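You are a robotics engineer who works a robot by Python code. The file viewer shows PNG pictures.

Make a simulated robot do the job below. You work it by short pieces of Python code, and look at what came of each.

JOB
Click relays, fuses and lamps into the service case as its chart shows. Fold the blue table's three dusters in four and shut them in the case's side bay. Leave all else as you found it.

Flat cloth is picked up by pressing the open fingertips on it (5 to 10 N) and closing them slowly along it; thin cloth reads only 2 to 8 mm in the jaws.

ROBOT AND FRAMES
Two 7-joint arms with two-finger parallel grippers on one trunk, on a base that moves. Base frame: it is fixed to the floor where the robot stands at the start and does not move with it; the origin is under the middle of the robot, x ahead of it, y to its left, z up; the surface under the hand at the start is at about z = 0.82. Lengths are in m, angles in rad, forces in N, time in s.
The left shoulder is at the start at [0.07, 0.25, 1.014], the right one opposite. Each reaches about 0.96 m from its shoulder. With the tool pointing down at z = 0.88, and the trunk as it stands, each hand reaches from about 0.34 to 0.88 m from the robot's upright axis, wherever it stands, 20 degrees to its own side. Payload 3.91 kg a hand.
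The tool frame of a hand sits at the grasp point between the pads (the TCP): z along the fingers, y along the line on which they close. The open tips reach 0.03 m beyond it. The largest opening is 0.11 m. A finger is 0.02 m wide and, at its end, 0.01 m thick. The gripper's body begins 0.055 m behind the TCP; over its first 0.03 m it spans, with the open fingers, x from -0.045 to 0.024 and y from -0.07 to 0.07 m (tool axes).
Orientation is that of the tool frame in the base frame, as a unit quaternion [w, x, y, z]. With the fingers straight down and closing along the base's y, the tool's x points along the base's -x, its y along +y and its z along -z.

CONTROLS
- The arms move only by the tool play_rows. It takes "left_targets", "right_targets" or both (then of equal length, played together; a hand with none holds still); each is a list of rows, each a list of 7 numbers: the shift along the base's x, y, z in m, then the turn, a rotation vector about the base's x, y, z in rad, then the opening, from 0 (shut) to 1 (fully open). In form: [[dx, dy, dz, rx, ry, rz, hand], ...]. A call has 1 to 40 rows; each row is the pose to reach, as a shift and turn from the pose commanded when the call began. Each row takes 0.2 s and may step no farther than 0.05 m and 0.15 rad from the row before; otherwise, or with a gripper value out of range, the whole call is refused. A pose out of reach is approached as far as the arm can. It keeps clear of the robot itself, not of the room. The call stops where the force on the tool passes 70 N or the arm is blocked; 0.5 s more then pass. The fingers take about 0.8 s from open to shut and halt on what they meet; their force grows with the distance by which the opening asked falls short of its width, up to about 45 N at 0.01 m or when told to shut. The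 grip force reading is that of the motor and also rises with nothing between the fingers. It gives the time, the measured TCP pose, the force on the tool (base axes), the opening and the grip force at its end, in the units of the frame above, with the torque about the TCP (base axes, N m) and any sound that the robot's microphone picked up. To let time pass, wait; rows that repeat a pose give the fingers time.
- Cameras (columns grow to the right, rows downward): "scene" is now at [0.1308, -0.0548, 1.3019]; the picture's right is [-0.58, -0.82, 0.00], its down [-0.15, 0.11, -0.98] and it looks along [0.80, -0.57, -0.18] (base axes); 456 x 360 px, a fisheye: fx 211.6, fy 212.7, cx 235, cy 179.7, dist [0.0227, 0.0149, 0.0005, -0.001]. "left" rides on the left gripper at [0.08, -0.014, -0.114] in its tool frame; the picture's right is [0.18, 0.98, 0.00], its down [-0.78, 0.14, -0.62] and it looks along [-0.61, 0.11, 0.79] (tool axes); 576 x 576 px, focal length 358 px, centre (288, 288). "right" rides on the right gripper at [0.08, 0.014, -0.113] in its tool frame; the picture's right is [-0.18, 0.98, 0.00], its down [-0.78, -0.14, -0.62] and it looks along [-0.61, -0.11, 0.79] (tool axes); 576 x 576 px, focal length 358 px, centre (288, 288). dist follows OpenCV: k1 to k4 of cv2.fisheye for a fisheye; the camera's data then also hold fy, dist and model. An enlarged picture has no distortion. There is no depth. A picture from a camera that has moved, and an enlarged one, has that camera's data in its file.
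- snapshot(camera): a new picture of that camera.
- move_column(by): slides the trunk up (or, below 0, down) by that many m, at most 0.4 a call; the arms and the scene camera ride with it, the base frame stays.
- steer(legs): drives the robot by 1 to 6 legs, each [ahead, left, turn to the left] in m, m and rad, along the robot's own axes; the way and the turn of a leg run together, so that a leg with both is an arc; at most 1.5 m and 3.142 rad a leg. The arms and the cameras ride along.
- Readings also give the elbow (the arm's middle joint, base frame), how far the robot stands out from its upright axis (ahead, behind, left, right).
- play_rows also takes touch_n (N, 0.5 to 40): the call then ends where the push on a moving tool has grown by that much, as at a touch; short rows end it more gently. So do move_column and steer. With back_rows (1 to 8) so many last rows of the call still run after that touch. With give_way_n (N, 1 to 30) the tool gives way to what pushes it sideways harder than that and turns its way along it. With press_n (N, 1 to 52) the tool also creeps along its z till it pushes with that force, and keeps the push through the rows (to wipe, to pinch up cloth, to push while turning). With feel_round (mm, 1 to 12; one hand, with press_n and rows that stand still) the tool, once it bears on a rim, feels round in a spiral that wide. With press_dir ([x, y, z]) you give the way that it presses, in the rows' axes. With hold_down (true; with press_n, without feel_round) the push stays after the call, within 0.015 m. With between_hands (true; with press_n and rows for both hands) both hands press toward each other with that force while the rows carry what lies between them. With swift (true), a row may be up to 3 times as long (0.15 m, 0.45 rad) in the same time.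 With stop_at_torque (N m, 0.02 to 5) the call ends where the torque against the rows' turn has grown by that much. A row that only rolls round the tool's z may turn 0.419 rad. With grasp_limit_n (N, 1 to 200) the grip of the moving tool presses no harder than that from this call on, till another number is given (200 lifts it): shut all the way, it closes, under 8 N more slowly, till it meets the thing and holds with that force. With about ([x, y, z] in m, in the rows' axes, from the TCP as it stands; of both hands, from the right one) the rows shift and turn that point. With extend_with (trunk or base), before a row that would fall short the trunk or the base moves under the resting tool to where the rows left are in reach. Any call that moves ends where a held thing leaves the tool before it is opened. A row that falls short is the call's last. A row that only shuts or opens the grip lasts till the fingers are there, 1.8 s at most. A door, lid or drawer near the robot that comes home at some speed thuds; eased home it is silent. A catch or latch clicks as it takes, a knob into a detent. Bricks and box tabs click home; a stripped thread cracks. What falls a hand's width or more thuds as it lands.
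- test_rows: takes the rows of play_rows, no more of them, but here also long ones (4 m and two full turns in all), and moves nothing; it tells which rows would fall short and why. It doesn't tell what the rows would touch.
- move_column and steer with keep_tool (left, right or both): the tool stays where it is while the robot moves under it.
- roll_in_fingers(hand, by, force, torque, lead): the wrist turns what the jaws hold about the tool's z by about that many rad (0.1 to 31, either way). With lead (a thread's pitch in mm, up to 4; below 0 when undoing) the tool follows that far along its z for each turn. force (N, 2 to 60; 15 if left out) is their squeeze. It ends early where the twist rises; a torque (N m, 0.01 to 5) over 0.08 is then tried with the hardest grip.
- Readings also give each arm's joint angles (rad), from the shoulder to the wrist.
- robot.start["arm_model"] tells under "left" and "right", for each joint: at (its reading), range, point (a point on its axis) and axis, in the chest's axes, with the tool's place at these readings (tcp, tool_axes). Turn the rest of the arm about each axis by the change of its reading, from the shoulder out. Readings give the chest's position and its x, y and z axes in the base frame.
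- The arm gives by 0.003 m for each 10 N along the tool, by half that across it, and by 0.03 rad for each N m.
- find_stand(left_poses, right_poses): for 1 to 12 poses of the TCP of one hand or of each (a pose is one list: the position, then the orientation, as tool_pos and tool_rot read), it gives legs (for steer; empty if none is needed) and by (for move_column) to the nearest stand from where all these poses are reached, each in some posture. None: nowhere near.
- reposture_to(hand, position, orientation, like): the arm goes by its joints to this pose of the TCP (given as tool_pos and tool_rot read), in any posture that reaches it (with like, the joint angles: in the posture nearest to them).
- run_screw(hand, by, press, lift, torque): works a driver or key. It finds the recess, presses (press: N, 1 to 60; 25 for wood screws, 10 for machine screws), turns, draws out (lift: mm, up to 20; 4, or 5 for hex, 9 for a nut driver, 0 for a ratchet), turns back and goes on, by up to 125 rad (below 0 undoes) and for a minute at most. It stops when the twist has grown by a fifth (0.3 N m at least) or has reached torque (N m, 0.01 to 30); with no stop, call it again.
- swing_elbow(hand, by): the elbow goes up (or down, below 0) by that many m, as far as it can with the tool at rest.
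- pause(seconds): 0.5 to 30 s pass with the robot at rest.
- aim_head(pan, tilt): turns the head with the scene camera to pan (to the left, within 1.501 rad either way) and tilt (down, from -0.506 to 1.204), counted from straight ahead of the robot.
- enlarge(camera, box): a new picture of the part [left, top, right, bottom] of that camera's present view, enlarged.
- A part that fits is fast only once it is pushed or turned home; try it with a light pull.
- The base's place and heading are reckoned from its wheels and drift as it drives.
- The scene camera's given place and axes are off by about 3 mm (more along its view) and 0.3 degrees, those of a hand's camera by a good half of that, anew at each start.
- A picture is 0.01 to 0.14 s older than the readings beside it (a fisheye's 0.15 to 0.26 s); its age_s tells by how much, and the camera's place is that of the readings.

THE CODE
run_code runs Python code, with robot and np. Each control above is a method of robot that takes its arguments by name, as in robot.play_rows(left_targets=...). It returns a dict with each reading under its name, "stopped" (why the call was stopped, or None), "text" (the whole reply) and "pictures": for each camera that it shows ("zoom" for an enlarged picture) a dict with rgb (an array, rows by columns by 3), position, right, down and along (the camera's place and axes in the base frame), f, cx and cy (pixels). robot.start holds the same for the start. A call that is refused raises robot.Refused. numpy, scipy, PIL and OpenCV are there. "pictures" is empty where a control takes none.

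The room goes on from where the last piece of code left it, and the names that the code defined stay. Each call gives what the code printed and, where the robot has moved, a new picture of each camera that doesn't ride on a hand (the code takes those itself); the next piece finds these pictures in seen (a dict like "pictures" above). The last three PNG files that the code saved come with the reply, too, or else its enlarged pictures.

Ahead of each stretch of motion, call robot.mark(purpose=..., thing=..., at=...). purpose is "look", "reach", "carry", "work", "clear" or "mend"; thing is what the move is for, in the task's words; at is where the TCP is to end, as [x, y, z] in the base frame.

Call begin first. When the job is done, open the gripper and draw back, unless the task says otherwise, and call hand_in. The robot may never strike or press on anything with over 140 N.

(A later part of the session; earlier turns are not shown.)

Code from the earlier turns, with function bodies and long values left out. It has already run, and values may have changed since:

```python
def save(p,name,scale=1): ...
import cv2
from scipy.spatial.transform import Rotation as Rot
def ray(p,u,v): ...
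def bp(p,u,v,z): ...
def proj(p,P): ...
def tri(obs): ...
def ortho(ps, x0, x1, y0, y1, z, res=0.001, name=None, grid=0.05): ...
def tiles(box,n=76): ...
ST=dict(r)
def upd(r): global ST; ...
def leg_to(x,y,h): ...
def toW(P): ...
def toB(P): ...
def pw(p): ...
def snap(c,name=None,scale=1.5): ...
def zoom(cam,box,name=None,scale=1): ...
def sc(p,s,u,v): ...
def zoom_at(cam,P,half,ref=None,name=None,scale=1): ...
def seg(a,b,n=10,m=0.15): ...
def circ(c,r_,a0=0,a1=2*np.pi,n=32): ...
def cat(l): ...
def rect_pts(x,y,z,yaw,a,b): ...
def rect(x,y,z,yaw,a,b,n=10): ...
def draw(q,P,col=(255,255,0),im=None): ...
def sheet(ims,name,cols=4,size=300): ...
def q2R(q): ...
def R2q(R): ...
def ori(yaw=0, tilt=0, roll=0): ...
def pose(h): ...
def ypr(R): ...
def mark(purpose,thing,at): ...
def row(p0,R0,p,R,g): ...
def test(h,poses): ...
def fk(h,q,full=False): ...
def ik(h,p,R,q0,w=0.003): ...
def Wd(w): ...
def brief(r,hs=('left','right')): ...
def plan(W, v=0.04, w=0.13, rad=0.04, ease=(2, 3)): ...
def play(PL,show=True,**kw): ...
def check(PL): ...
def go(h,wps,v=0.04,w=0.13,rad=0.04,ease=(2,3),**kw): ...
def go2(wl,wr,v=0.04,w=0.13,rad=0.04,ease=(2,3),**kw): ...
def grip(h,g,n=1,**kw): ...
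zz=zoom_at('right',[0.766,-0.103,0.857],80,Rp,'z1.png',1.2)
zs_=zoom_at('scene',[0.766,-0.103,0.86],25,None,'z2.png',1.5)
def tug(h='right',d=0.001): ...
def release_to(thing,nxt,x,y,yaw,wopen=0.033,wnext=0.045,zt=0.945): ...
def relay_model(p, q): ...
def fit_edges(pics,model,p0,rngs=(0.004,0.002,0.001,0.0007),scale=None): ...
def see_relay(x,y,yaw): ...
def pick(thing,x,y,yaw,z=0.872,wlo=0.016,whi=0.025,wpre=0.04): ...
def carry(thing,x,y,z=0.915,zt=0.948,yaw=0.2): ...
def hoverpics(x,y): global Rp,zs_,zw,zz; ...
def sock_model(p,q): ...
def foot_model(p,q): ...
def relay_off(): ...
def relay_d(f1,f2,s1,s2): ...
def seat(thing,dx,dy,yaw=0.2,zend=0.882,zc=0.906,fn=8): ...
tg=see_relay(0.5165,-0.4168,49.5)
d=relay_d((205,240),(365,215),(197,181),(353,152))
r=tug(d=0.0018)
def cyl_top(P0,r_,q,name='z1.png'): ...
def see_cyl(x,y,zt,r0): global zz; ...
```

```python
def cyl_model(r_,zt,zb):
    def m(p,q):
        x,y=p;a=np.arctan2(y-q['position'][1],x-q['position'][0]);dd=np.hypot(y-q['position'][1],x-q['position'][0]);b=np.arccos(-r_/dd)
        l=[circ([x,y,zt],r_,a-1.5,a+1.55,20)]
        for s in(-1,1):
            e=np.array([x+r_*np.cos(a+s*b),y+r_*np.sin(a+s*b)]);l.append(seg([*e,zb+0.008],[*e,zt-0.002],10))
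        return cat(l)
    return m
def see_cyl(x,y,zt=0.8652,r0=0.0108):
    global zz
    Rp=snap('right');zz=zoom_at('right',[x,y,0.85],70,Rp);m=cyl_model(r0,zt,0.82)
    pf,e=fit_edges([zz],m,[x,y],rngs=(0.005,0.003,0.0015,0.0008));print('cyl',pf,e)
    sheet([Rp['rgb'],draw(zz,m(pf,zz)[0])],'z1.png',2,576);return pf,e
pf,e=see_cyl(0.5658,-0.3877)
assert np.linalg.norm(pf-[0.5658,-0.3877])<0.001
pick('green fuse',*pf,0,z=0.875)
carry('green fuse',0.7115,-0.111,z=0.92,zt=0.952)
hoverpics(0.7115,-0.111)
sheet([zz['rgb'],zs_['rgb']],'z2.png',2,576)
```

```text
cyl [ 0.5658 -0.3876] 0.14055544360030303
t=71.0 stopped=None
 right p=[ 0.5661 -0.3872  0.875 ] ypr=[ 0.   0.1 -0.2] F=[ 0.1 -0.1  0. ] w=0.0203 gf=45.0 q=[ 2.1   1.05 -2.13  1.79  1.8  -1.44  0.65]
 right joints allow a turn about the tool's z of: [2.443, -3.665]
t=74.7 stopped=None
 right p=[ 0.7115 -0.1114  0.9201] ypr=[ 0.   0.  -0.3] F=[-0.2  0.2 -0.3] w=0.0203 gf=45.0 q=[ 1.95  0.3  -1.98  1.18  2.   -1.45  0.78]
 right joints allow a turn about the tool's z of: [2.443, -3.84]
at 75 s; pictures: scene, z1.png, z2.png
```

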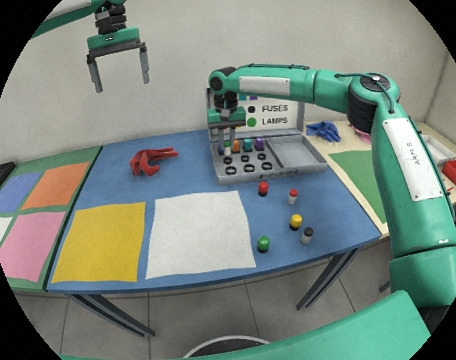

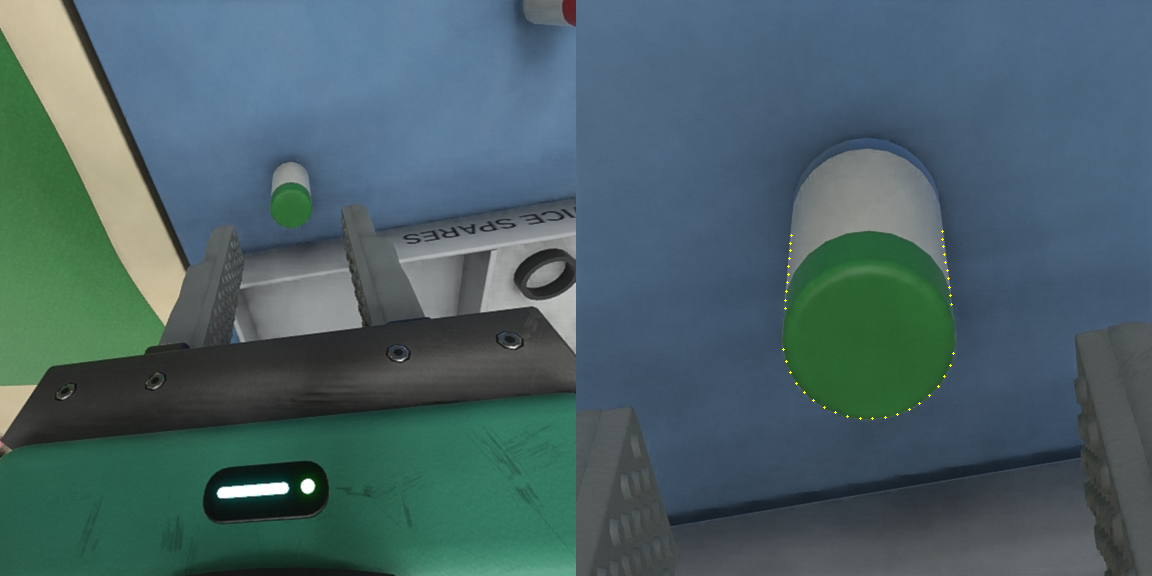

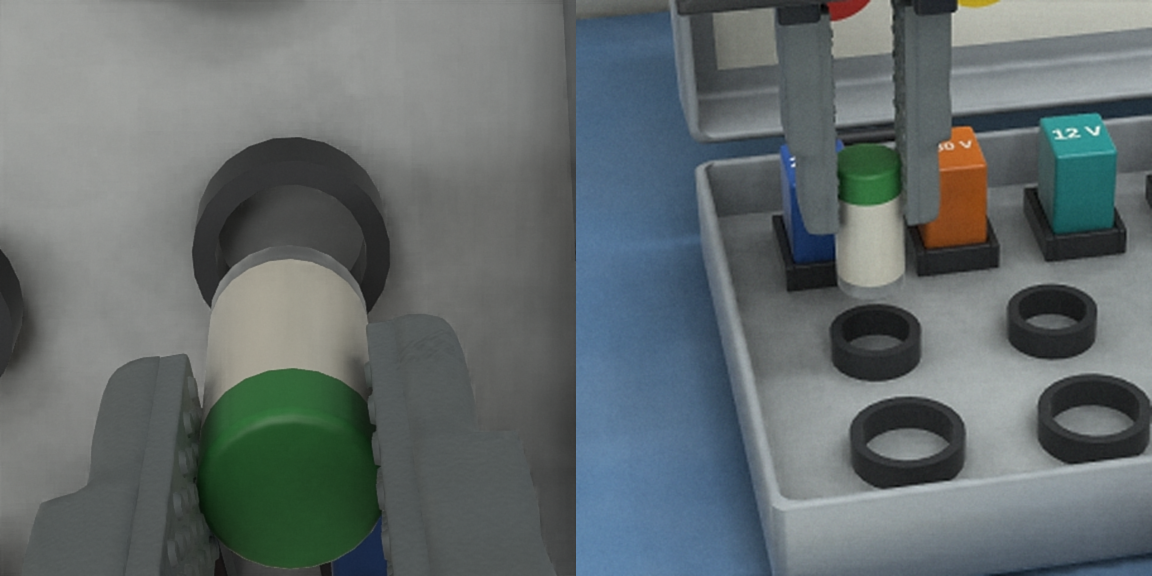

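```python
def ring_model(ri,ro):
    def m(p,q):
        x,y=p[:2];a=np.arctan2(y-q['position'][1],x-q['position'][0])+np.pi
        return cat([circ([x,y,0.846],ro,a+1.3,a+1.9,6),circ([x,y,0.846],ro,a-1.85,a-1.25,6),circ([x,y,0.836],ro,a-1.1,a+1.15,16),circ([x,y,0.846],ri,a-1.1,a+1.15,16)])
    return m
def held_model(r_,dz):
    def m(p,q):
        x,y=p[:2];a=np.arctan2(y-q['position'][1],x-q['position'][0])+np.pi;z=pose('right')[0][2]-dz
        return cat([circ([x,y,z],r_,a-1.2,a+1.25,20)])
    return m
def cyl_off(ri=0.0118,ro=0.015,r_=0.0108,dz=0.055):
    p,R=pose('right');m1=ring_model(ri,ro);m2=held_model(r_,dz)
    s,e1=fit_edges([zz],m1,p[:2]+[0,0.0007],rngs=(0.002,0.001,0.0006))
    f0=(p+R.apply([0,0.0007,dz]))[:2]
    f,e2=fit_edges([zz],m2,f0,rngs=(0.0007,0.0005))
    print('ring',s,e1,'foot',f,e2,'expected foot',f0,'d',s-f)
    sheet([draw(zz,m2(f,zz)[0],(0,255,0),draw(zz,m1(s,zz)[0])),zs_['rgb']],'z2.png',2,576);return s-f
d=cyl_off()
```

```text
ring [ 0.7115 -0.1108] 0.20679125895866352 foot [ 0.712  -0.1113] 0.07750389508254041 expected foot [ 0.7116 -0.1111] d [-0.0004  0.0004]
at 75 s; pictures: z2.png
```

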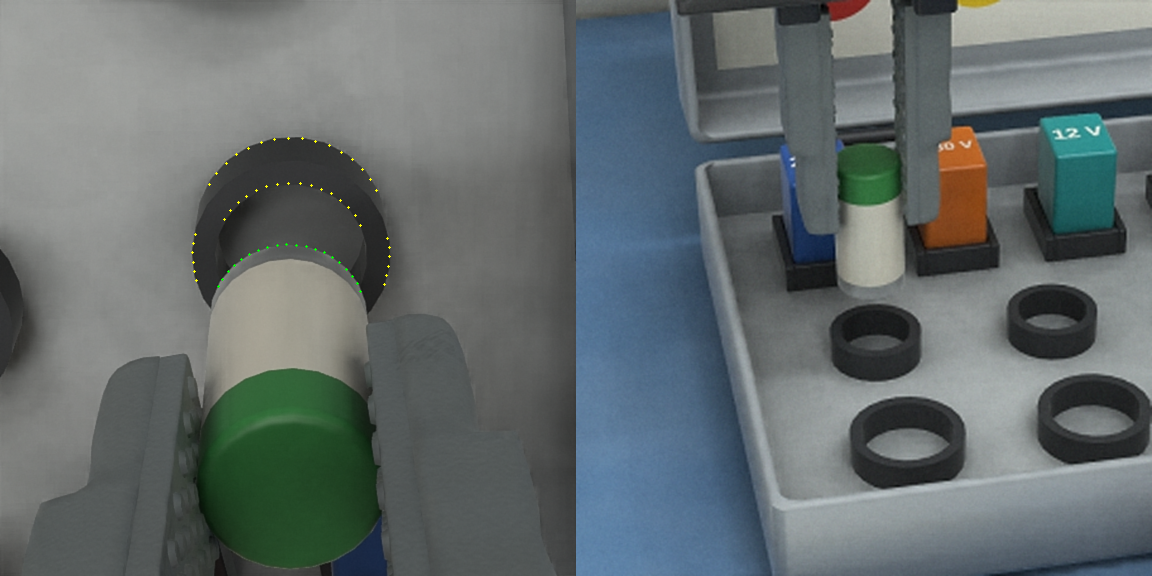

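```python
def seat(thing,dx,dy,yaw=0.2,zend=0.882,zc=0.909,fn=12):
    p,R=pose('right');x,y=p[0]+dx,p[1]+dy
    mark('work',thing,[x,y,zend+0.009])
    r=go('right',[([x,y,zc],ori(yaw),None),([x,y,zend],None,None)],v=0.005,rad=0.002,ease=(0,0),touch_n=fn)
    if 'snap' not in r['text'] and 'click' not in r['text']: print('NO SNAP');return False
    fz=r['right_wrist_force'][2];z0=r['right_tool_pos'][2]
    r=tug(d=float(np.clip(0.0006+(4+fz)*0.0005,0.0017,0.008)))
    ok=r['right_wrist_force'][2]<-2.0 and r['right_tool_pos'][2]-z0<0.0006;print('holds',ok);return ok
ok=seat('green fuse',*d,zend=0.883)
if ok:
    release_to('green fuse','red fuse',0.5025,-0.2575,0,wopen=0.034,zt=0.95)
    pf,e=see_cyl(0.5025,-0.2575)
```

```text
t=77.0 stopped=stopped in row 8 (right hand): the force on the tool changed by as much as was asked; the commanded pose now lies on the row's line, as far along as the tool got
 right p=[ 0.7109 -0.1114  0.8927] ypr=[0.6 0.2 0.1] F=[-0.6 -0.8  0.8] w=0.0203 gf=44.8 q=[ 1.91  0.32 -1.97  1.21  1.97 -1.42  0.78]
 right joints allow a turn about the tool's z of: [2.443, -3.84] | heard: snap | stopped in row 8 (right hand): the force on the tool changed by as much as was asked; the commanded pose now lies on the row's line, as far along as the tool got
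t=77.4 stopped=None
 right p=[ 0.7109 -0.1114  0.8927] ypr=[0.6 0.1 0.1] F=[-1.4 -0.5 -5.6] w=0.0203 gf=45.3 q=[ 1.91  0.32 -1.97  1.21  1.97 -1.42  0.78]
 right joints allow a turn about the tool's z of: [2.443, -3.84]
holds True
t=82.2 stopped=None
 right p=[ 0.5028 -0.2576  0.9225] ypr=[ 0.  -0.3  0.4] F=[-0.1  0.2  0. ] w=0.0433 gf=0.0 q=[ 2.17  0.91 -2.03  2.02  1.91 -1.45  1.  ]
 right joints allow a turn about the tool's z of: [2.094, -4.014]
cyl [ 0.5017 -0.2572] 0.13316688488365572
at 82 s; pictures: scene, z1.png
```

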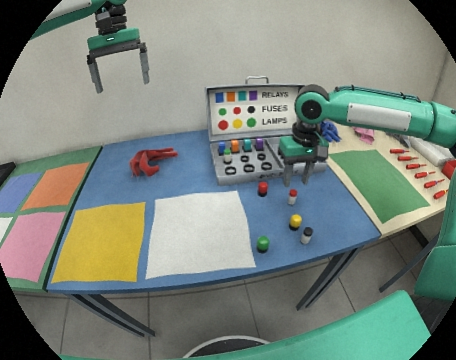

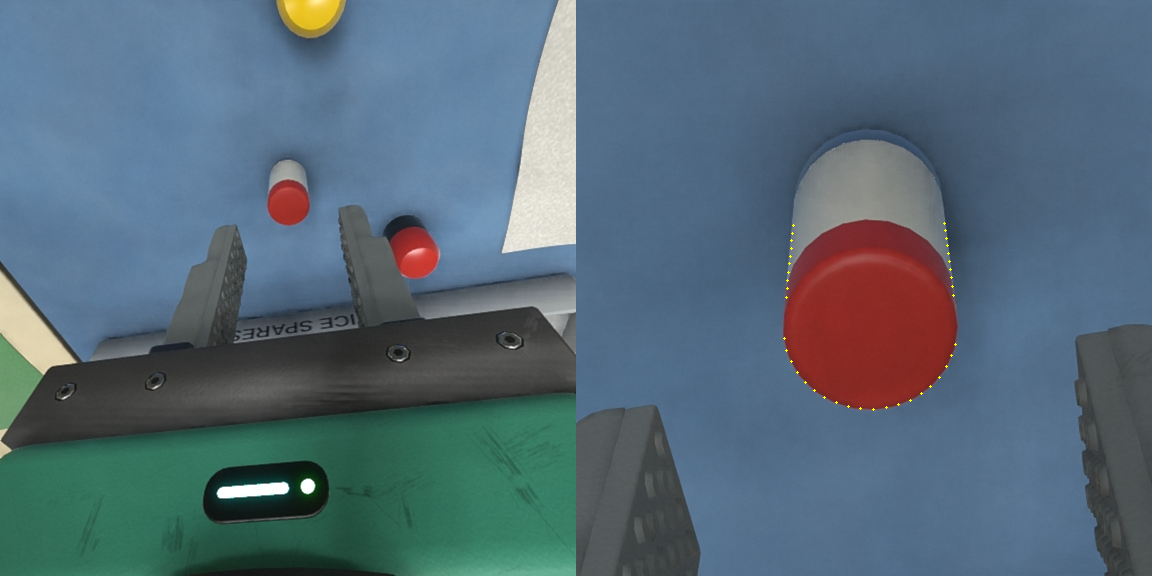

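```python
pick('red fuse',*pf,0,z=0.875)
carry('red fuse',0.7115,-0.1712,z=0.92,zt=0.952)
hoverpics(0.7115,-0.1712);d=cyl_off();assert np.abs(d).max()<0.002
ok=seat('red fuse',*d,zend=0.883)
if ok:
    release_to('red fuse','black fuse',0.372,-0.2425,0,wopen=0.034,zt=0.95)
    pf,e=see_cyl(0.372,-0.2425)
```

```text
t=83.9 stopped=None
 right p=[ 0.5016 -0.2575  0.8749] ypr=[ 0.  -0.1 -0.1] F=[-0.1 -0.2  0.1] w=0.0204 gf=45.2 q=[ 2.09  0.92 -2.06  2.05  1.82 -1.38  1.03]
 right joints allow a turn about the tool's z of: [2.094, -4.014]
t=86.9 stopped=None
 right p=[ 0.7115 -0.1713  0.9205] ypr=[ 0.   0.  -0.3] F=[-0.2 -0.1 -0.2] w=0.0203 gf=45.1 q=[ 1.95  0.42 -1.97  1.23  1.96 -1.47  0.72]
 right joints allow a turn about the tool's z of: [2.443, -3.665]
ring [ 0.7118 -0.1705] 0.20858967161860106 foot [ 0.7122 -0.171 ] 0.08089612670003055 expected foot [ 0.7115 -0.1709] d [-0.0003  0.0005]
t=89.2 stopped=stopped in row 8 (right hand): the force on the tool changed by as much as was asked; the commanded pose now lies on the row's line, as far along as the tool got
 right p=[ 0.7107 -0.1712  0.8924] ypr=[-0.1  0.3  0.3] F=[-0.8 -0.5  0.5] w=0.0203 gf=45.2 q=[ 1.91  0.43 -1.98  1.26  1.94 -1.42  0.73]
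 right joints allow a turn about the tool's z of: [2.443, -3.665] | heard: snap | stopped in row 8 (right hand): the force on the tool changed by as much as was asked; the commanded pose now lies on the row's line, as far along as the tool got
t=89.6 stopped=None
 right p=[ 0.7108 -0.1713  0.8924] ypr=[0.  0.2 0.3] F=[-1.3  0.1 -6. ] w=0.0203 gf=45.3 q=[ 1.91  0.44 -1.98  1.26  1.94 -1.42  0.73]
 right joints allow a turn about the tool's z of: [2.443, -3.665]
holds True
t=94.3 stopped=None
 right p=[ 0.3719 -0.2419  0.9221] ypr=[ 0.  -0.1  0.1] F=[ 0.1 -0.2 -0.1] w=0.0433 gf=0.1 q=[ 2.26  1.04 -1.98  2.4   1.94 -1.46  1.27]
 right joints allow a turn about the tool's z of: [1.92, -4.363]
cyl [ 0.3712 -0.2427] 0.12207255694974022
at 94 s; pictures: scene, z2.png, z1.png
```

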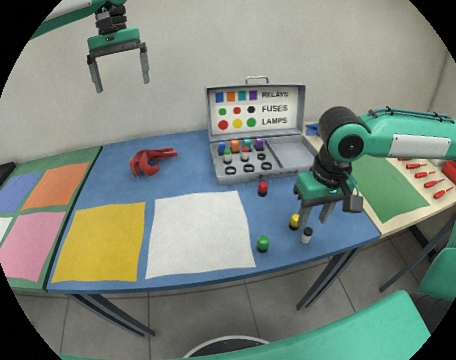

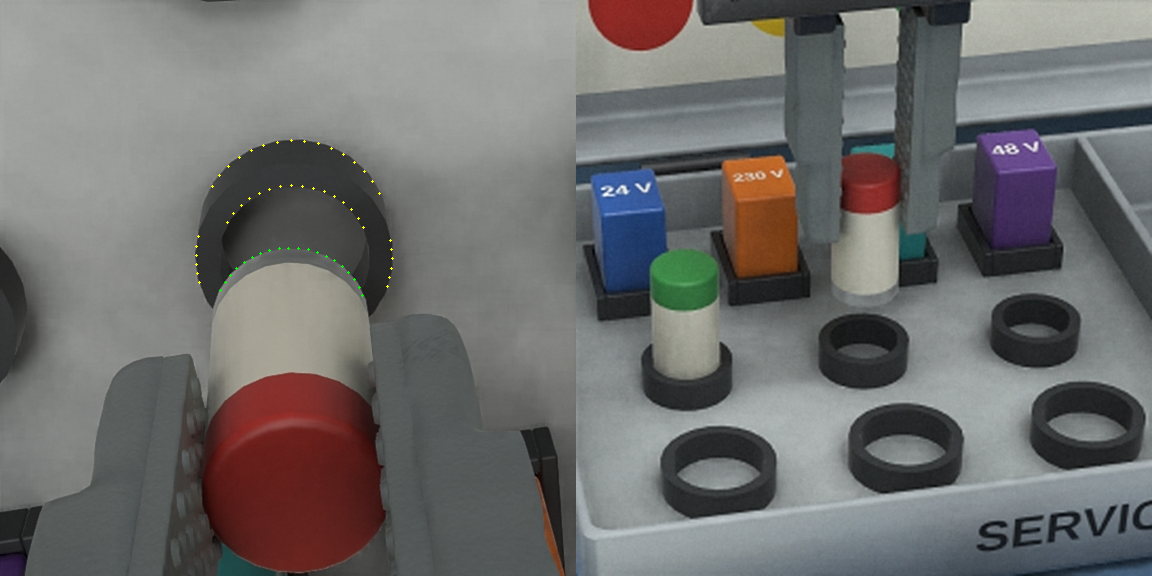

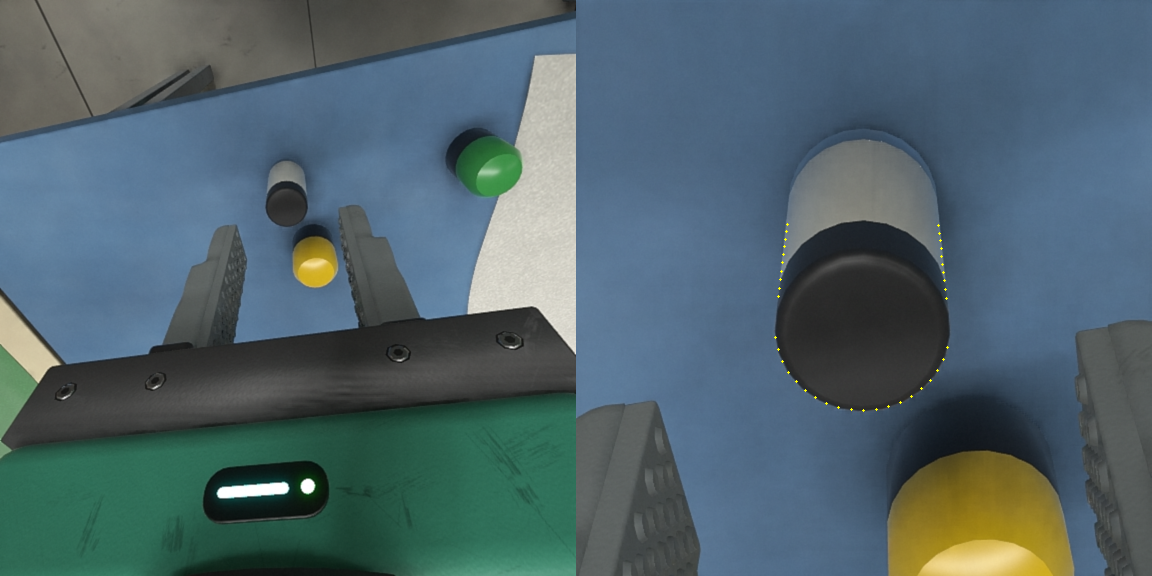

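```python
pick('black fuse',*pf,0,z=0.875)
carry('black fuse',0.7113,-0.2311,z=0.92,zt=0.952)
hoverpics(0.7115,-0.2312);d=cyl_off();assert np.abs(d).max()<0.002
ok=seat('black fuse',*d,zend=0.883)
if ok:
    release_to('black fuse','red lamp',0.551,-0.188,0,wopen=0.034,wnext=0.05,zt=0.95)
    Rp=snap('right');zz=zoom_at('right',[0.551,-0.188,0.845],70,Rp);zs_=zoom_at('scene',[0.418,-0.231,0.84],14)
    sheet([zz['rgb'],zs_['rgb']],'z1.png',2,576)
```

```text
t=96.0 stopped=None
 right p=[ 0.3709 -0.2431  0.8755] ypr=[ 0.   0.1 -0.5] F=[-0.2  0.1  0.3] w=0.0203 gf=45.2 q=[ 2.18  1.03 -2.06  2.44  1.8  -1.39  1.3 ]
 right joints allow a turn about the tool's z of: [1.745, -4.189]
t=99.0 stopped=None
 right p=[ 0.7122 -0.2309  0.9193] ypr=[0.5 0.1 0.1] F=[-0.2  0.  -0.3] w=0.0203 gf=44.6 q=[ 1.95  0.52 -1.98  1.25  1.95 -1.48  0.64]
 right joints allow a turn about the tool's z of: [2.443, -3.665]
ring [ 0.7125 -0.2304] 0.19767747975340672 foot [ 0.7128 -0.2302] 0.08754398188288282 expected foot [ 0.7123 -0.23  ] d [-0.0004 -0.0002]
t=101.3 stopped=stopped in row 8 (right hand): the force on the tool changed by as much as was asked; the commanded pose now lies on the row's line, as far along as the tool got
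 right p=[ 0.7117 -0.2311  0.8926] ypr=[0.5 0.2 0.1] F=[-0.6  0.6  0.7] w=0.0203 gf=44.9 q=[ 1.91  0.54 -1.97  1.27  1.92 -1.44  0.65]
 right joints allow a turn about the tool's z of: [2.443, -3.665] | heard: snap | stopped in row 8 (right hand): the force on the tool changed by as much as was asked; the commanded pose now lies on the row's line, as far along as the tool got
t=101.7 stopped=None
 right p=[ 0.7117 -0.2311  0.8926] ypr=[0.5 0.1 0.2] F=[-1.7  1.1 -5.8] w=0.0203 gf=44.3 q=[ 1.91  0.54 -1.97  1.28  1.91 -1.44  0.65]
 right joints allow a turn about the tool's z of: [2.443, -3.665]
holds True
t=105.3 stopped=None
 right p=[ 0.55   -0.1886  0.9228] ypr=[ 0.  -0.1  0.2] F=[ 0.2 -0.3 -0.1] w=0.0492 gf=0.0 q=[ 2.07  0.71 -1.95  1.86  1.92 -1.43  1.05]
 right joints allow a turn about the tool's z of: [2.094, -4.014]
at 105 s; pictures: scene, z2.png, z1.png
```

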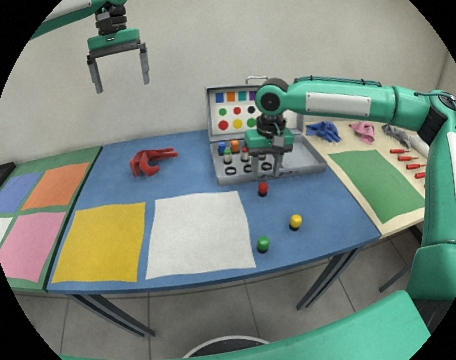

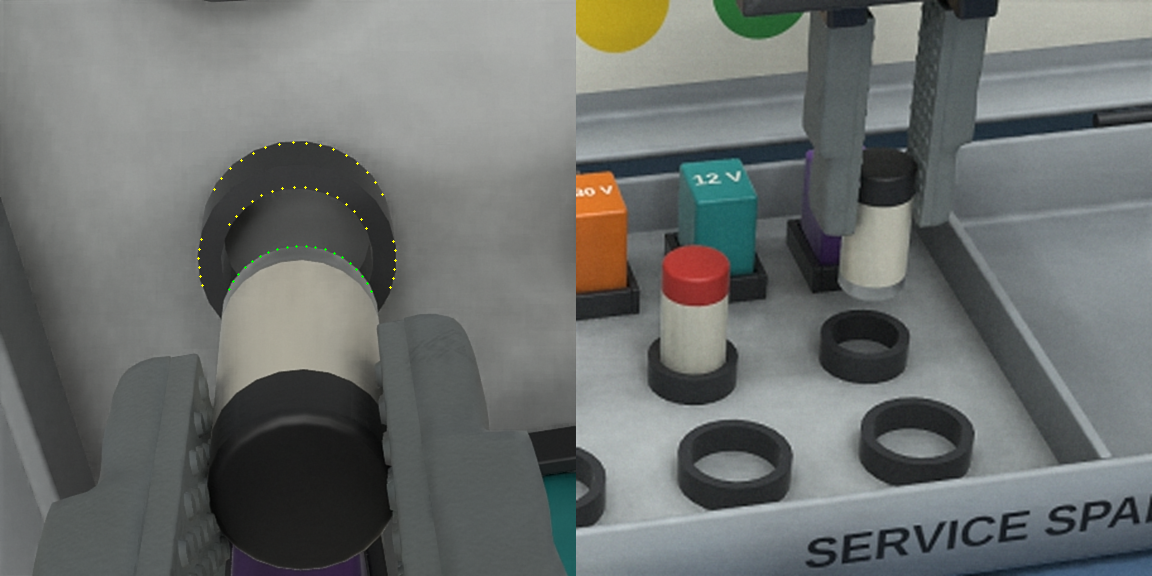

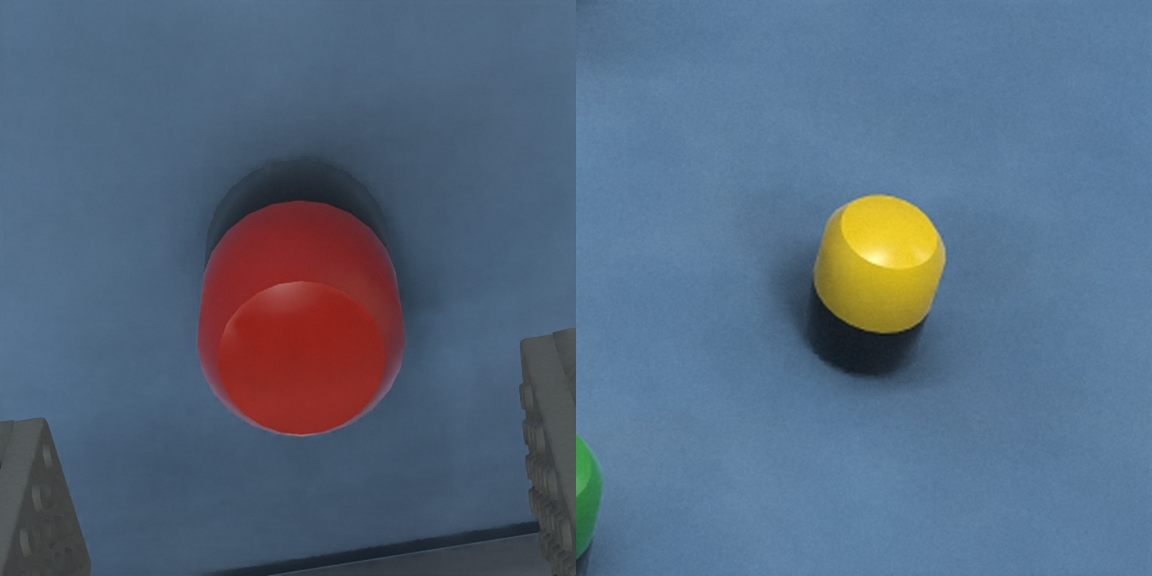

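```python
def lamp_model(p,q):
    x,y,r_,zc,rt,zt=p if len(p)==6 else (*p,*LAMP)
    a=np.arctan2(y-q['position'][1],x-q['position'][0]);dd=np.hypot(y-q['position'][1],x-q['position'][0]);b=np.arccos(-r_/dd)
    l=[circ([x,y,zt],rt,a-0.6,a+0.7,8),circ([x,y,zc],r_,a+np.pi-1.2,a+np.pi+1.25,20)]
    if len(p)==6: l+= [circ([x,y,zt],rt,a+np.pi-1.4,a+np.pi+1.45,20),circ([x,y,0.8203],r_,a+np.pi-1.1,a+np.pi+1.15,12)]
    for s in(-1,1):
        e=np.array([x+r_*np.cos(a+s*b),y+r_*np.sin(a+s*b)]);l.append(seg([*e,0.838],[*e,0.853],10))
    return cat(l)
c0=bp(zz,302,358,0.860);print(c0)
pl,e=fit_edges([zz],lamp_model,[c0[0],c0[1],0.0138,0.836,0.0108,0.860],rngs=(0.0015,0.001,0.0006));print(pl,e)
LAMP=pl[2:]
sheet([draw(zz,lamp_model(pl,zz)[0])],'z1.png',1,576)
assert np.linalg.norm(pl[:2]-c0[:2])<0.002
pick('red lamp',*pl[:2],0,z=0.869,wlo=0.023,whi=0.031,wpre=0.046)
carry('red lamp',0.6565,-0.1113,z=0.914,zt=0.935)
hoverpics(0.6565,-0.1113);d=cyl_off(0.0148,0.018,LAMP[0],0.049)
```

```text
[ 0.5544 -0.1872  0.86  ]
[ 0.5558 -0.1875  0.0139  0.8372  0.0109  0.8575] 0.04041019012095936
t=107.3 stopped=None
 right p=[ 0.5564 -0.1871  0.8694] ypr=[-0.1 -0.2 -0.1] F=[-0.1 -0.   0.4] w=0.0262 gf=45.1 q=[ 2.    0.69 -2.    1.86  1.85 -1.35  1.07]
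 right joints allow a turn about the tool's z of: [2.094, -4.014]
t=109.8 stopped=None
 right p=[ 0.657  -0.1123  0.914 ] ypr=[-0.1 -0.2 -0.1] F=[ 0.1  0.2 -0.1] w=0.0262 gf=44.9 q=[ 1.96  0.41 -1.93  1.43  1.95 -1.44  0.93]
 right joints allow a turn about the tool's z of: [2.269, -3.84]
ring [ 0.6556 -0.1112] 0.23165865993166823 foot [ 0.6569 -0.1118] 0.07718129718638521 expected foot [ 0.6568 -0.1117] d [-0.0014  0.0006]
at 110 s; pictures: scene, z1.png, z2.png
```

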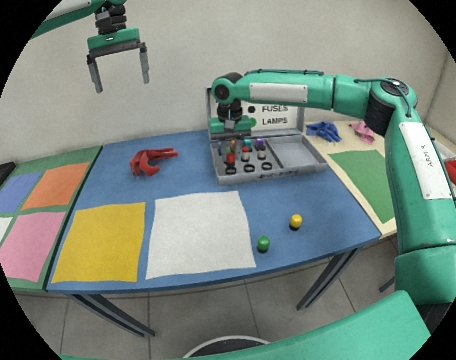

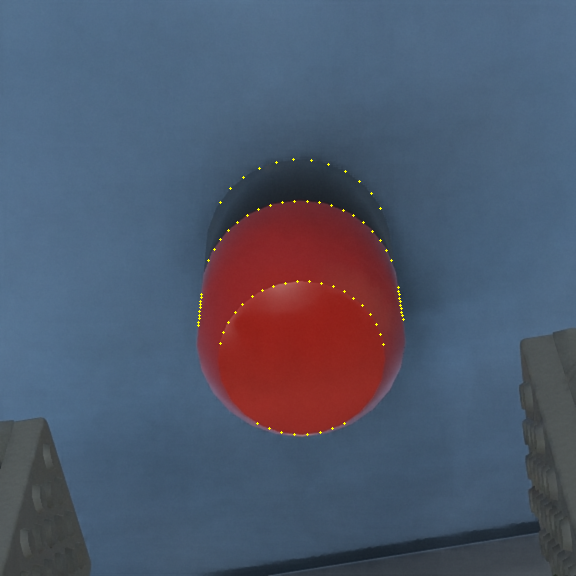

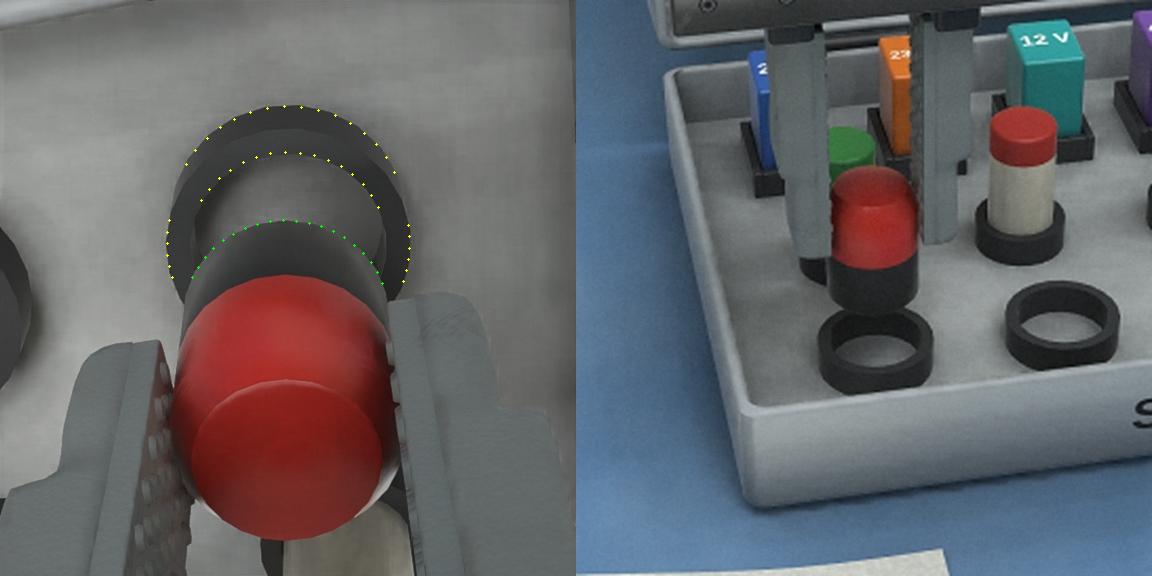

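```python
def see_lamp(x,y):
    global zz
    Rp=snap('right');zz=zoom_at('right',[x,y,0.845],70,Rp)
    pf,e=fit_edges([zz],lamp_model,[x,y],rngs=(0.005,0.003,0.0015,0.0008));print('lamp',pf,e)
    sheet([Rp['rgb'],draw(zz,lamp_model(pf,zz)[0],(255,0,255))],'z1.png',2,576);return pf,e
ok=seat('red lamp',*d,zend=0.877,zc=0.903)
if ok:
    release_to('red lamp','yellow lamp',0.421,-0.232,0,wopen=0.038,wnext=0.05,zt=0.94)
    pf,e=see_lamp(0.421,-0.232)
```

```text
t=112.0 stopped=stopped in row 8 (right hand): the force on the tool changed by as much as was asked; the commanded pose now lies on the row's line, as far along as the tool got
 right p=[ 0.6552 -0.1119  0.8872] ypr=[0.5 0.3 0. ] F=[ 0.2 -0.5  0.1] w=0.0262 gf=45.1 q=[ 1.92  0.42 -1.94  1.45  1.91 -1.4   0.94]
 right joints allow a turn about the tool's z of: [2.269, -3.84] | heard: snap | stopped in row 8 (right hand): the force on the tool changed by as much as was asked; the commanded pose now lies on the row's line, as far along as the tool got
t=112.3 stopped=None
 right p=[ 0.6552 -0.112   0.8872] ypr=[0.5 0.2 0. ] F=[-0.5 -0.1 -3.7] w=0.0262 gf=44.7 q=[ 1.92  0.42 -1.93  1.46  1.91 -1.4   0.94]
 right joints allow a turn about the tool's z of: [2.269, -3.84]
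holds True
t=115.6 stopped=None
 right p=[ 0.4206 -0.2331  0.9196] ypr=[0.  0.1 0. ] F=[ 0.2 -0.  -0.2] w=0.0512 gf=0.0 q=[ 2.18  0.97 -1.95  2.27  1.91 -1.46  1.22]
 right joints allow a turn about the tool's z of: [1.92, -4.189]
lamp [ 0.42   -0.2337] 0.10611365194444122
at 116 s; pictures: scene, z1.png
```

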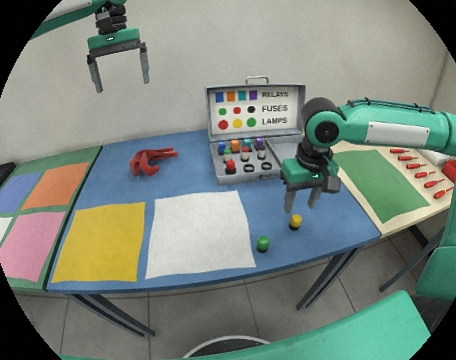

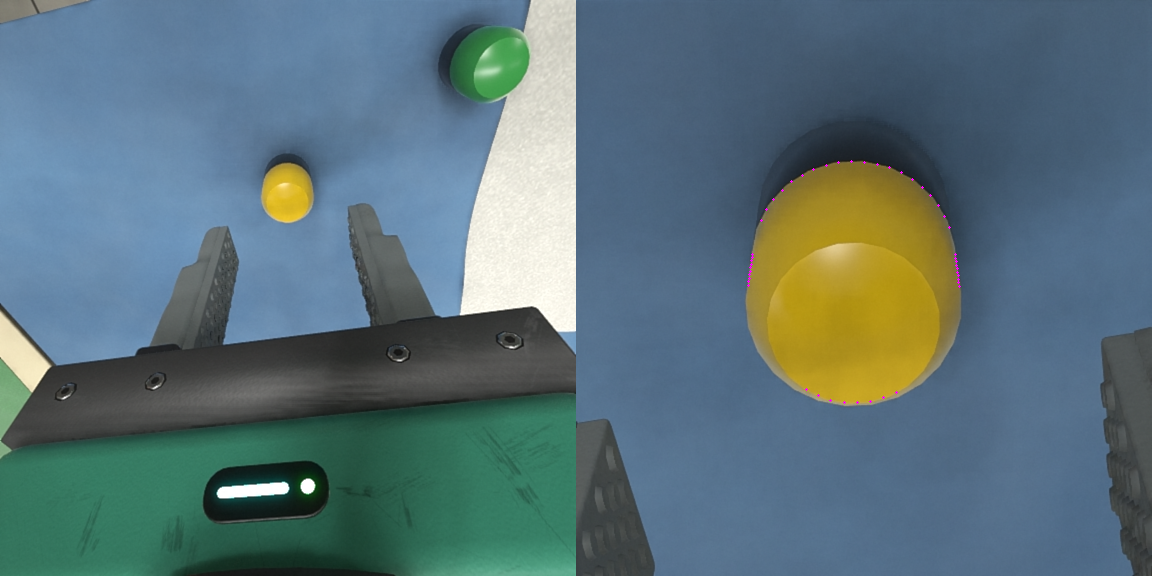

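```python
pick('yellow lamp',*pf,0,z=0.869,wlo=0.023,whi=0.031,wpre=0.046)
carry('yellow lamp',0.6556,-0.1715,z=0.914,zt=0.935)
hoverpics(0.6556,-0.1715);d=cyl_off(0.0148,0.018,LAMP[0],0.049);assert np.abs(d).max()<0.002
ok=seat('yellow lamp',*d,zend=0.877,zc=0.903)
if ok:
    release_to('yellow lamp','green lamp',0.376,-0.135,0,wopen=0.038,wnext=0.05,zt=0.94)
    pf,e=see_lamp(0.376,-0.135)
```

```text
t=117.8 stopped=None
 right p=[ 0.4195 -0.2341  0.8684] ypr=[ 0.  -0.3  0.2] F=[-0.   0.1  0.1] w=0.0263 gf=44.7 q=[ 2.09  0.97 -2.01  2.3   1.78 -1.38  1.24]
 right joints allow a turn about the tool's z of: [1.745, -4.189]
t=120.3 stopped=None
 right p=[ 0.6555 -0.171   0.9139] ypr=[ 0.1  0.1 -0.5] F=[-0.2 -0.1 -0.2] w=0.0263 gf=44.7 q=[ 1.96  0.53 -1.93  1.48  1.91 -1.46  0.87]
 right joints allow a turn about the tool's z of: [2.269, -3.84]
ring [ 0.6557 -0.1709] 0.21903427133120326 foot [ 0.6567 -0.1708] 0.07389503183448244 expected foot [ 0.6556 -0.1707] d [-0.0011 -0.    ]
t=122.6 stopped=stopped in row 8 (right hand): the force on the tool changed by as much as was asked; the commanded pose now lies on the row's line, as far along as the tool got
 right p=[ 0.6547 -0.1718  0.8863] ypr=[0.  0.2 0. ] F=[-1.2 -2.3  0.8] w=0.0263 gf=44.9 q=[ 1.93  0.54 -1.95  1.5   1.89 -1.4   0.88]
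 right joints allow a turn about the tool's z of: [2.269, -3.84] | heard: snap | stopped in row 8 (right hand): the force on the tool changed by as much as was asked; the commanded pose now lies on the row's line, as far along as the tool got
t=123.0 stopped=None
 right p=[ 0.6547 -0.1718  0.8863] ypr=[0.  0.2 0. ] F=[-1.5 -2.2 -4.4] w=0.0263 gf=45.1 q=[ 1.93  0.54 -1.95  1.5   1.89 -1.41  0.88]
 right joints allow a turn about the tool's z of: [2.269, -3.84]
holds True
t=126.5 stopped=None
 right p=[ 0.3764 -0.1346  0.9228] ypr=[ 0.3 -0.   0.2] F=[-0.1  0.2 -0.1] w=0.0482 gf=0.1 q=[ 2.17  0.7  -1.87  2.33  1.98 -1.34  1.51]
 right joints allow a turn about the tool's z of: [1.92, -4.538]
lamp [ 0.3772 -0.1352] 0.09581505505118701
at 127 s; pictures: scene, z2.png, z1.png
```

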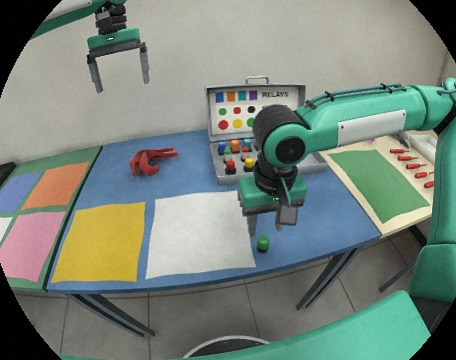

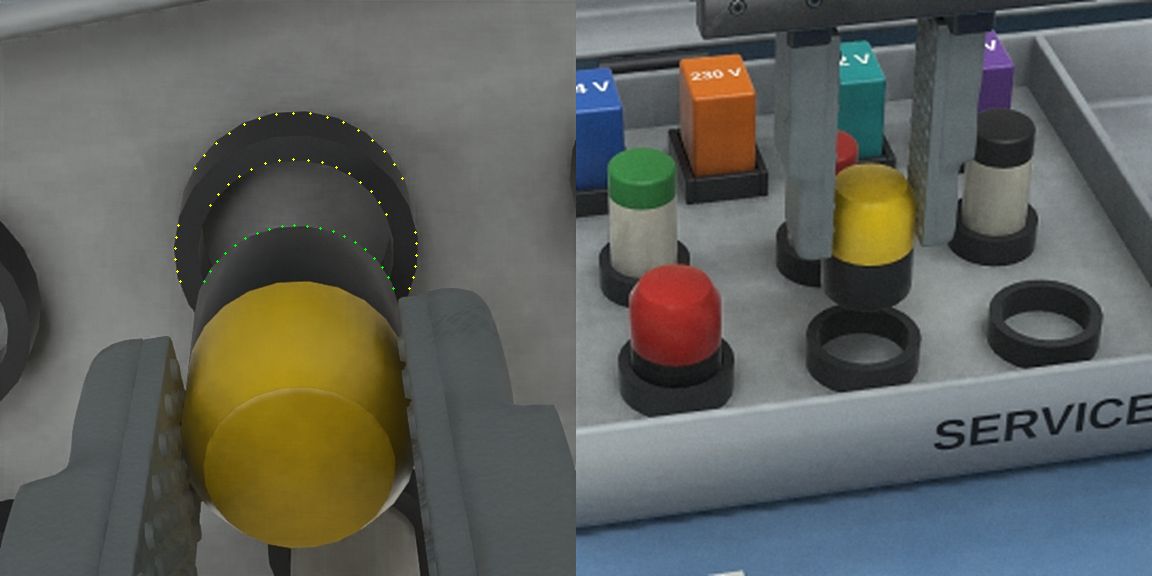

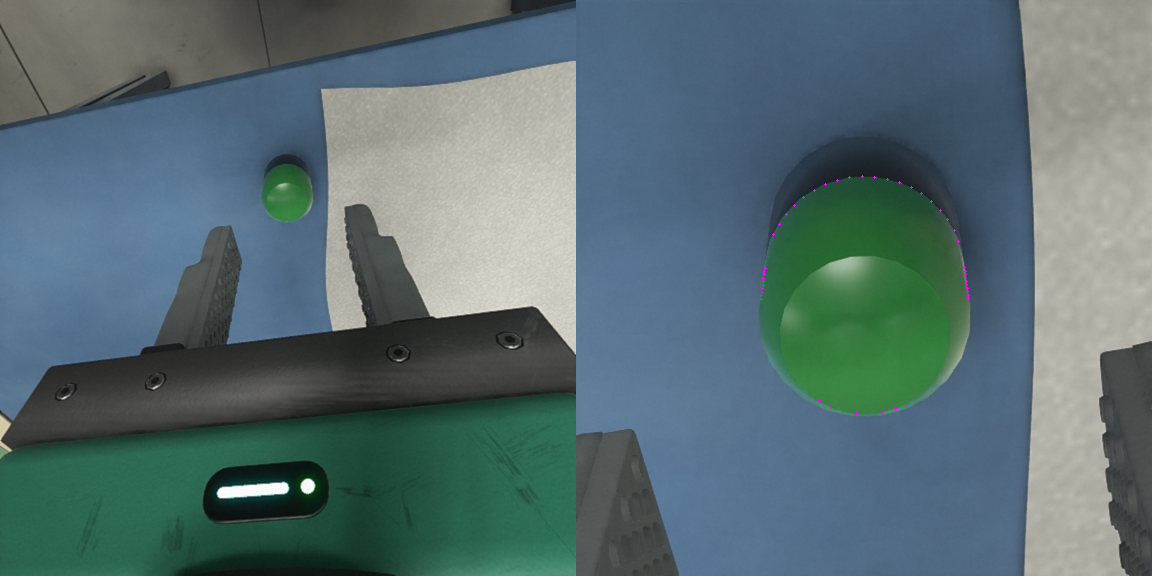

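```python
zcorner=zoom_at('right',[0.36,-0.09,0.82],110,None,'z3.png',1.5)
pick('green lamp',*pf,0,z=0.869,wlo=0.023,whi=0.031,wpre=0.046)
carry('green lamp',0.6556,-0.2312,z=0.914,zt=0.935)
hoverpics(0.6556,-0.2312);d=cyl_off(0.0148,0.018,LAMP[0],0.049);assert np.abs(d).max()<0.002
ok=seat('green lamp',*d,zend=0.877,zc=0.903)
TC=tiles([40,170,290,295])
ortho(TC,0.30,0.64,-0.16,0.44,0.821,0.0006,'o.png')
zred=zoom_at('left',[0.79,0.16,0.83],85,None,'z1.png',1.6)
```

```text
t=128.8 stopped=None
 right p=[ 0.3766 -0.1358  0.8694] ypr=[-0.2 -0.   0.2] F=[-0.1  0.1  0. ] w=0.0262 gf=44.6 q=[ 2.09  0.68 -1.96  2.36  1.83 -1.26  1.57]
 right joints allow a turn about the tool's z of: [1.745, -4.538]
t=131.6 stopped=None
 right p=[ 0.6567 -0.2307  0.9136] ypr=[ 0.5 -0.   0. ] F=[ 0.1  0.1 -0.2] w=0.0262 gf=45.2 q=[ 1.98  0.64 -1.96  1.5   1.9  -1.47  0.77]
 right joints allow a turn about the tool's z of: [2.443, -3.665]
ring [ 0.6561 -0.2307] 0.22768785067589176 foot [ 0.6576 -0.2302] 0.0726724187331611 expected foot [ 0.6567 -0.23  ] d [-0.0015 -0.0005]
t=133.9 stopped=stopped in row 8 (right hand): the force on the tool changed by as much as was asked; the commanded pose now lies on the row's line, as far along as the tool got
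 right p=[ 0.6555 -0.2314  0.8863] ypr=[0.3 0.3 0.2] F=[0.4 0.6 0.6] w=0.0262 gf=44.9 q=[ 1.94  0.65 -1.96  1.52  1.87 -1.43  0.78]
 right joints allow a turn about the tool's z of: [2.443, -3.84] | heard: snap | stopped in row 8 (right hand): the force on the tool changed by as much as was asked; the commanded pose now lies on the row's line, as far along as the tool got
t=134.3 stopped=None
 right p=[ 0.6555 -0.2314  0.8863] ypr=[0.3 0.2 0.1] F=[ 2.7  0.6 -5.2] w=0.0262 gf=45.1 q=[ 1.94  0.65 -1.96  1.52  1.87 -1.43  0.79]
 right joints allow a turn about the tool's z of: [2.443, -3.84]
holds True
at 134 s; pictures: scene, z2.png, o.png, z1.png
```

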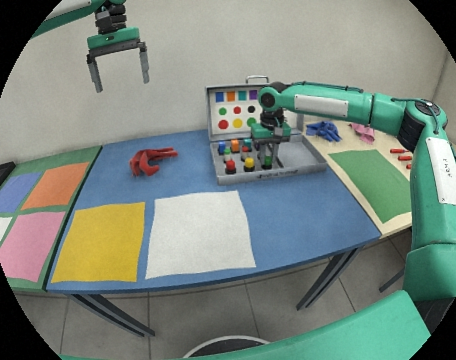

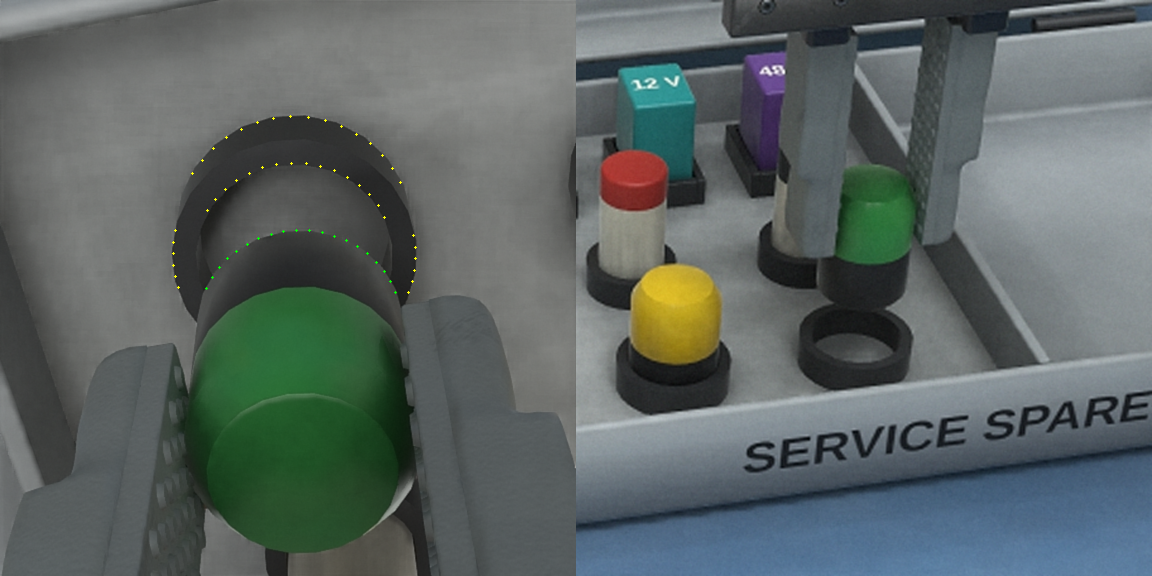

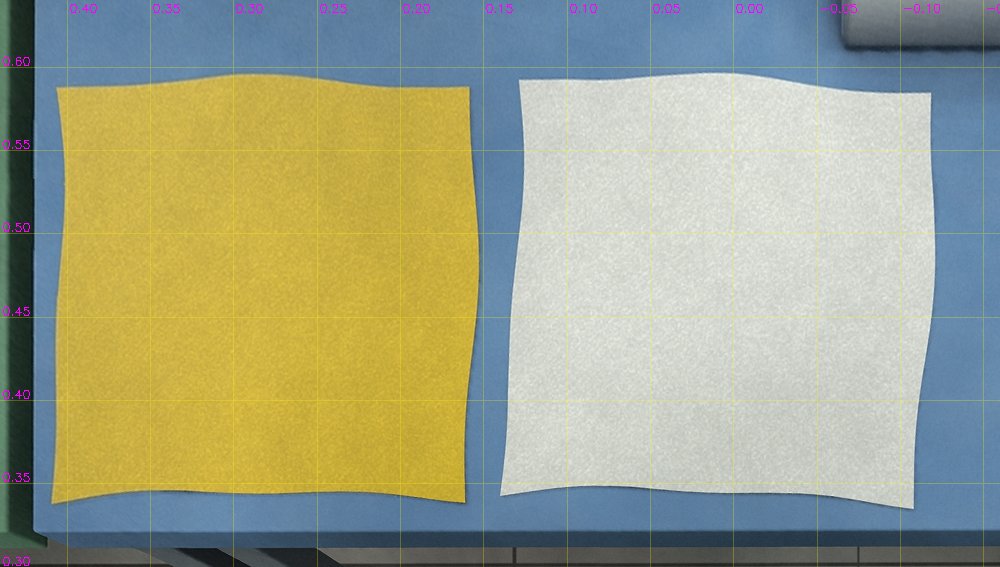

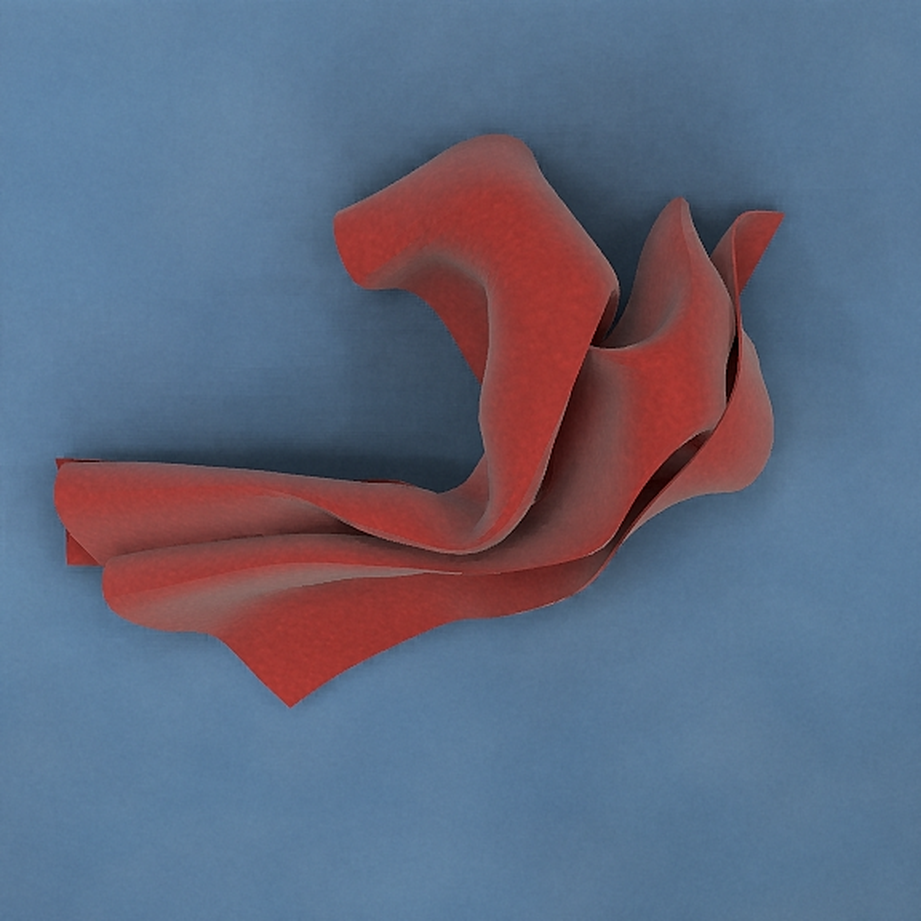

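```python
def cloth_mask(im,col):
    hsv=cv2.cvtColor(im,cv2.COLOR_RGB2HSV).astype(int);h_,s_,v_=hsv[...,0],hsv[...,1],hsv[...,2]
    if col=='white': m=(s_<45)&(v_>120)
    if col=='yellow': m=(h_>17)&(h_<33)&(s_>110)
    if col=='red': m=((h_<10)|(h_>168))&(s_>60)
    return m.astype(np.uint8)
ql=np.array(ST['left_joint angles']);qr=np.array(ST['right_joint angles'])
for p,R in [([0.375,0.118,0.85],ori(-90)),([0.46,0.114,0.91],ori(-90)),([0.55,0.11,0.86],Rot.from_euler('y',20,degrees=True)*ori(-90))]:
    print(*ik('left',p,R,ql),R.apply([0,0,1]))
for p,R in [([0.367,-0.088,0.85],ori(90)),([0.46,-0.09,0.91],ori(90)),([0.545,-0.096,0.86],Rot.from_euler('y',20,degrees=True)*ori(90))]:
    print(*ik('right',p,R,qr))
pL,pR=pose('left')[0],pose('right')[0]
PL=plan({'left':[(pL,None,None),([0.38,0.125,0.95],ori(-90),Wd(0.046)),([0.375,0.118,0.85],None,None)],'right':[([pR[0],pR[1],0.94],None,Wd(0.038)),([0.375,-0.095,0.93],ori(90),Wd(0.046)),([0.367,-0.088,0.85],None,None)]})
print(len(PL['left']),check(PL))
```

```text
[ 2.1664  0.5836 -2.0935  2.3567  1.8249 -1.1225  0.0151] 8.02196959830363e-05 [ 0. -0. -1.]
[ 2.1996  0.5819 -2.0369  2.0912  1.9907 -1.2567 -0.2506] 6.883500441599712e-05 [ 0. -0. -1.]
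[ 1.9456  0.4523 -2.0328  1.6115  2.2068 -1.4706 -0.5964] 6.235859035426736e-05 [-0.342  -0.     -0.9397]
[ 1.9114  0.5569 -1.8138  2.3326  1.7415 -1.3327  0.1481] 3.878434074299934e-05
[ 1.9476  0.573  -1.7436  2.0588  1.8654 -1.4575 -0.1304] 4.773042104945084e-05
[ 1.7378  0.4761 -1.7324  1.6092  2.0271 -1.6365 -0.4611] 6.98178524795561e-05
18 every row is in reach
at 134 s; pictures: scene
```

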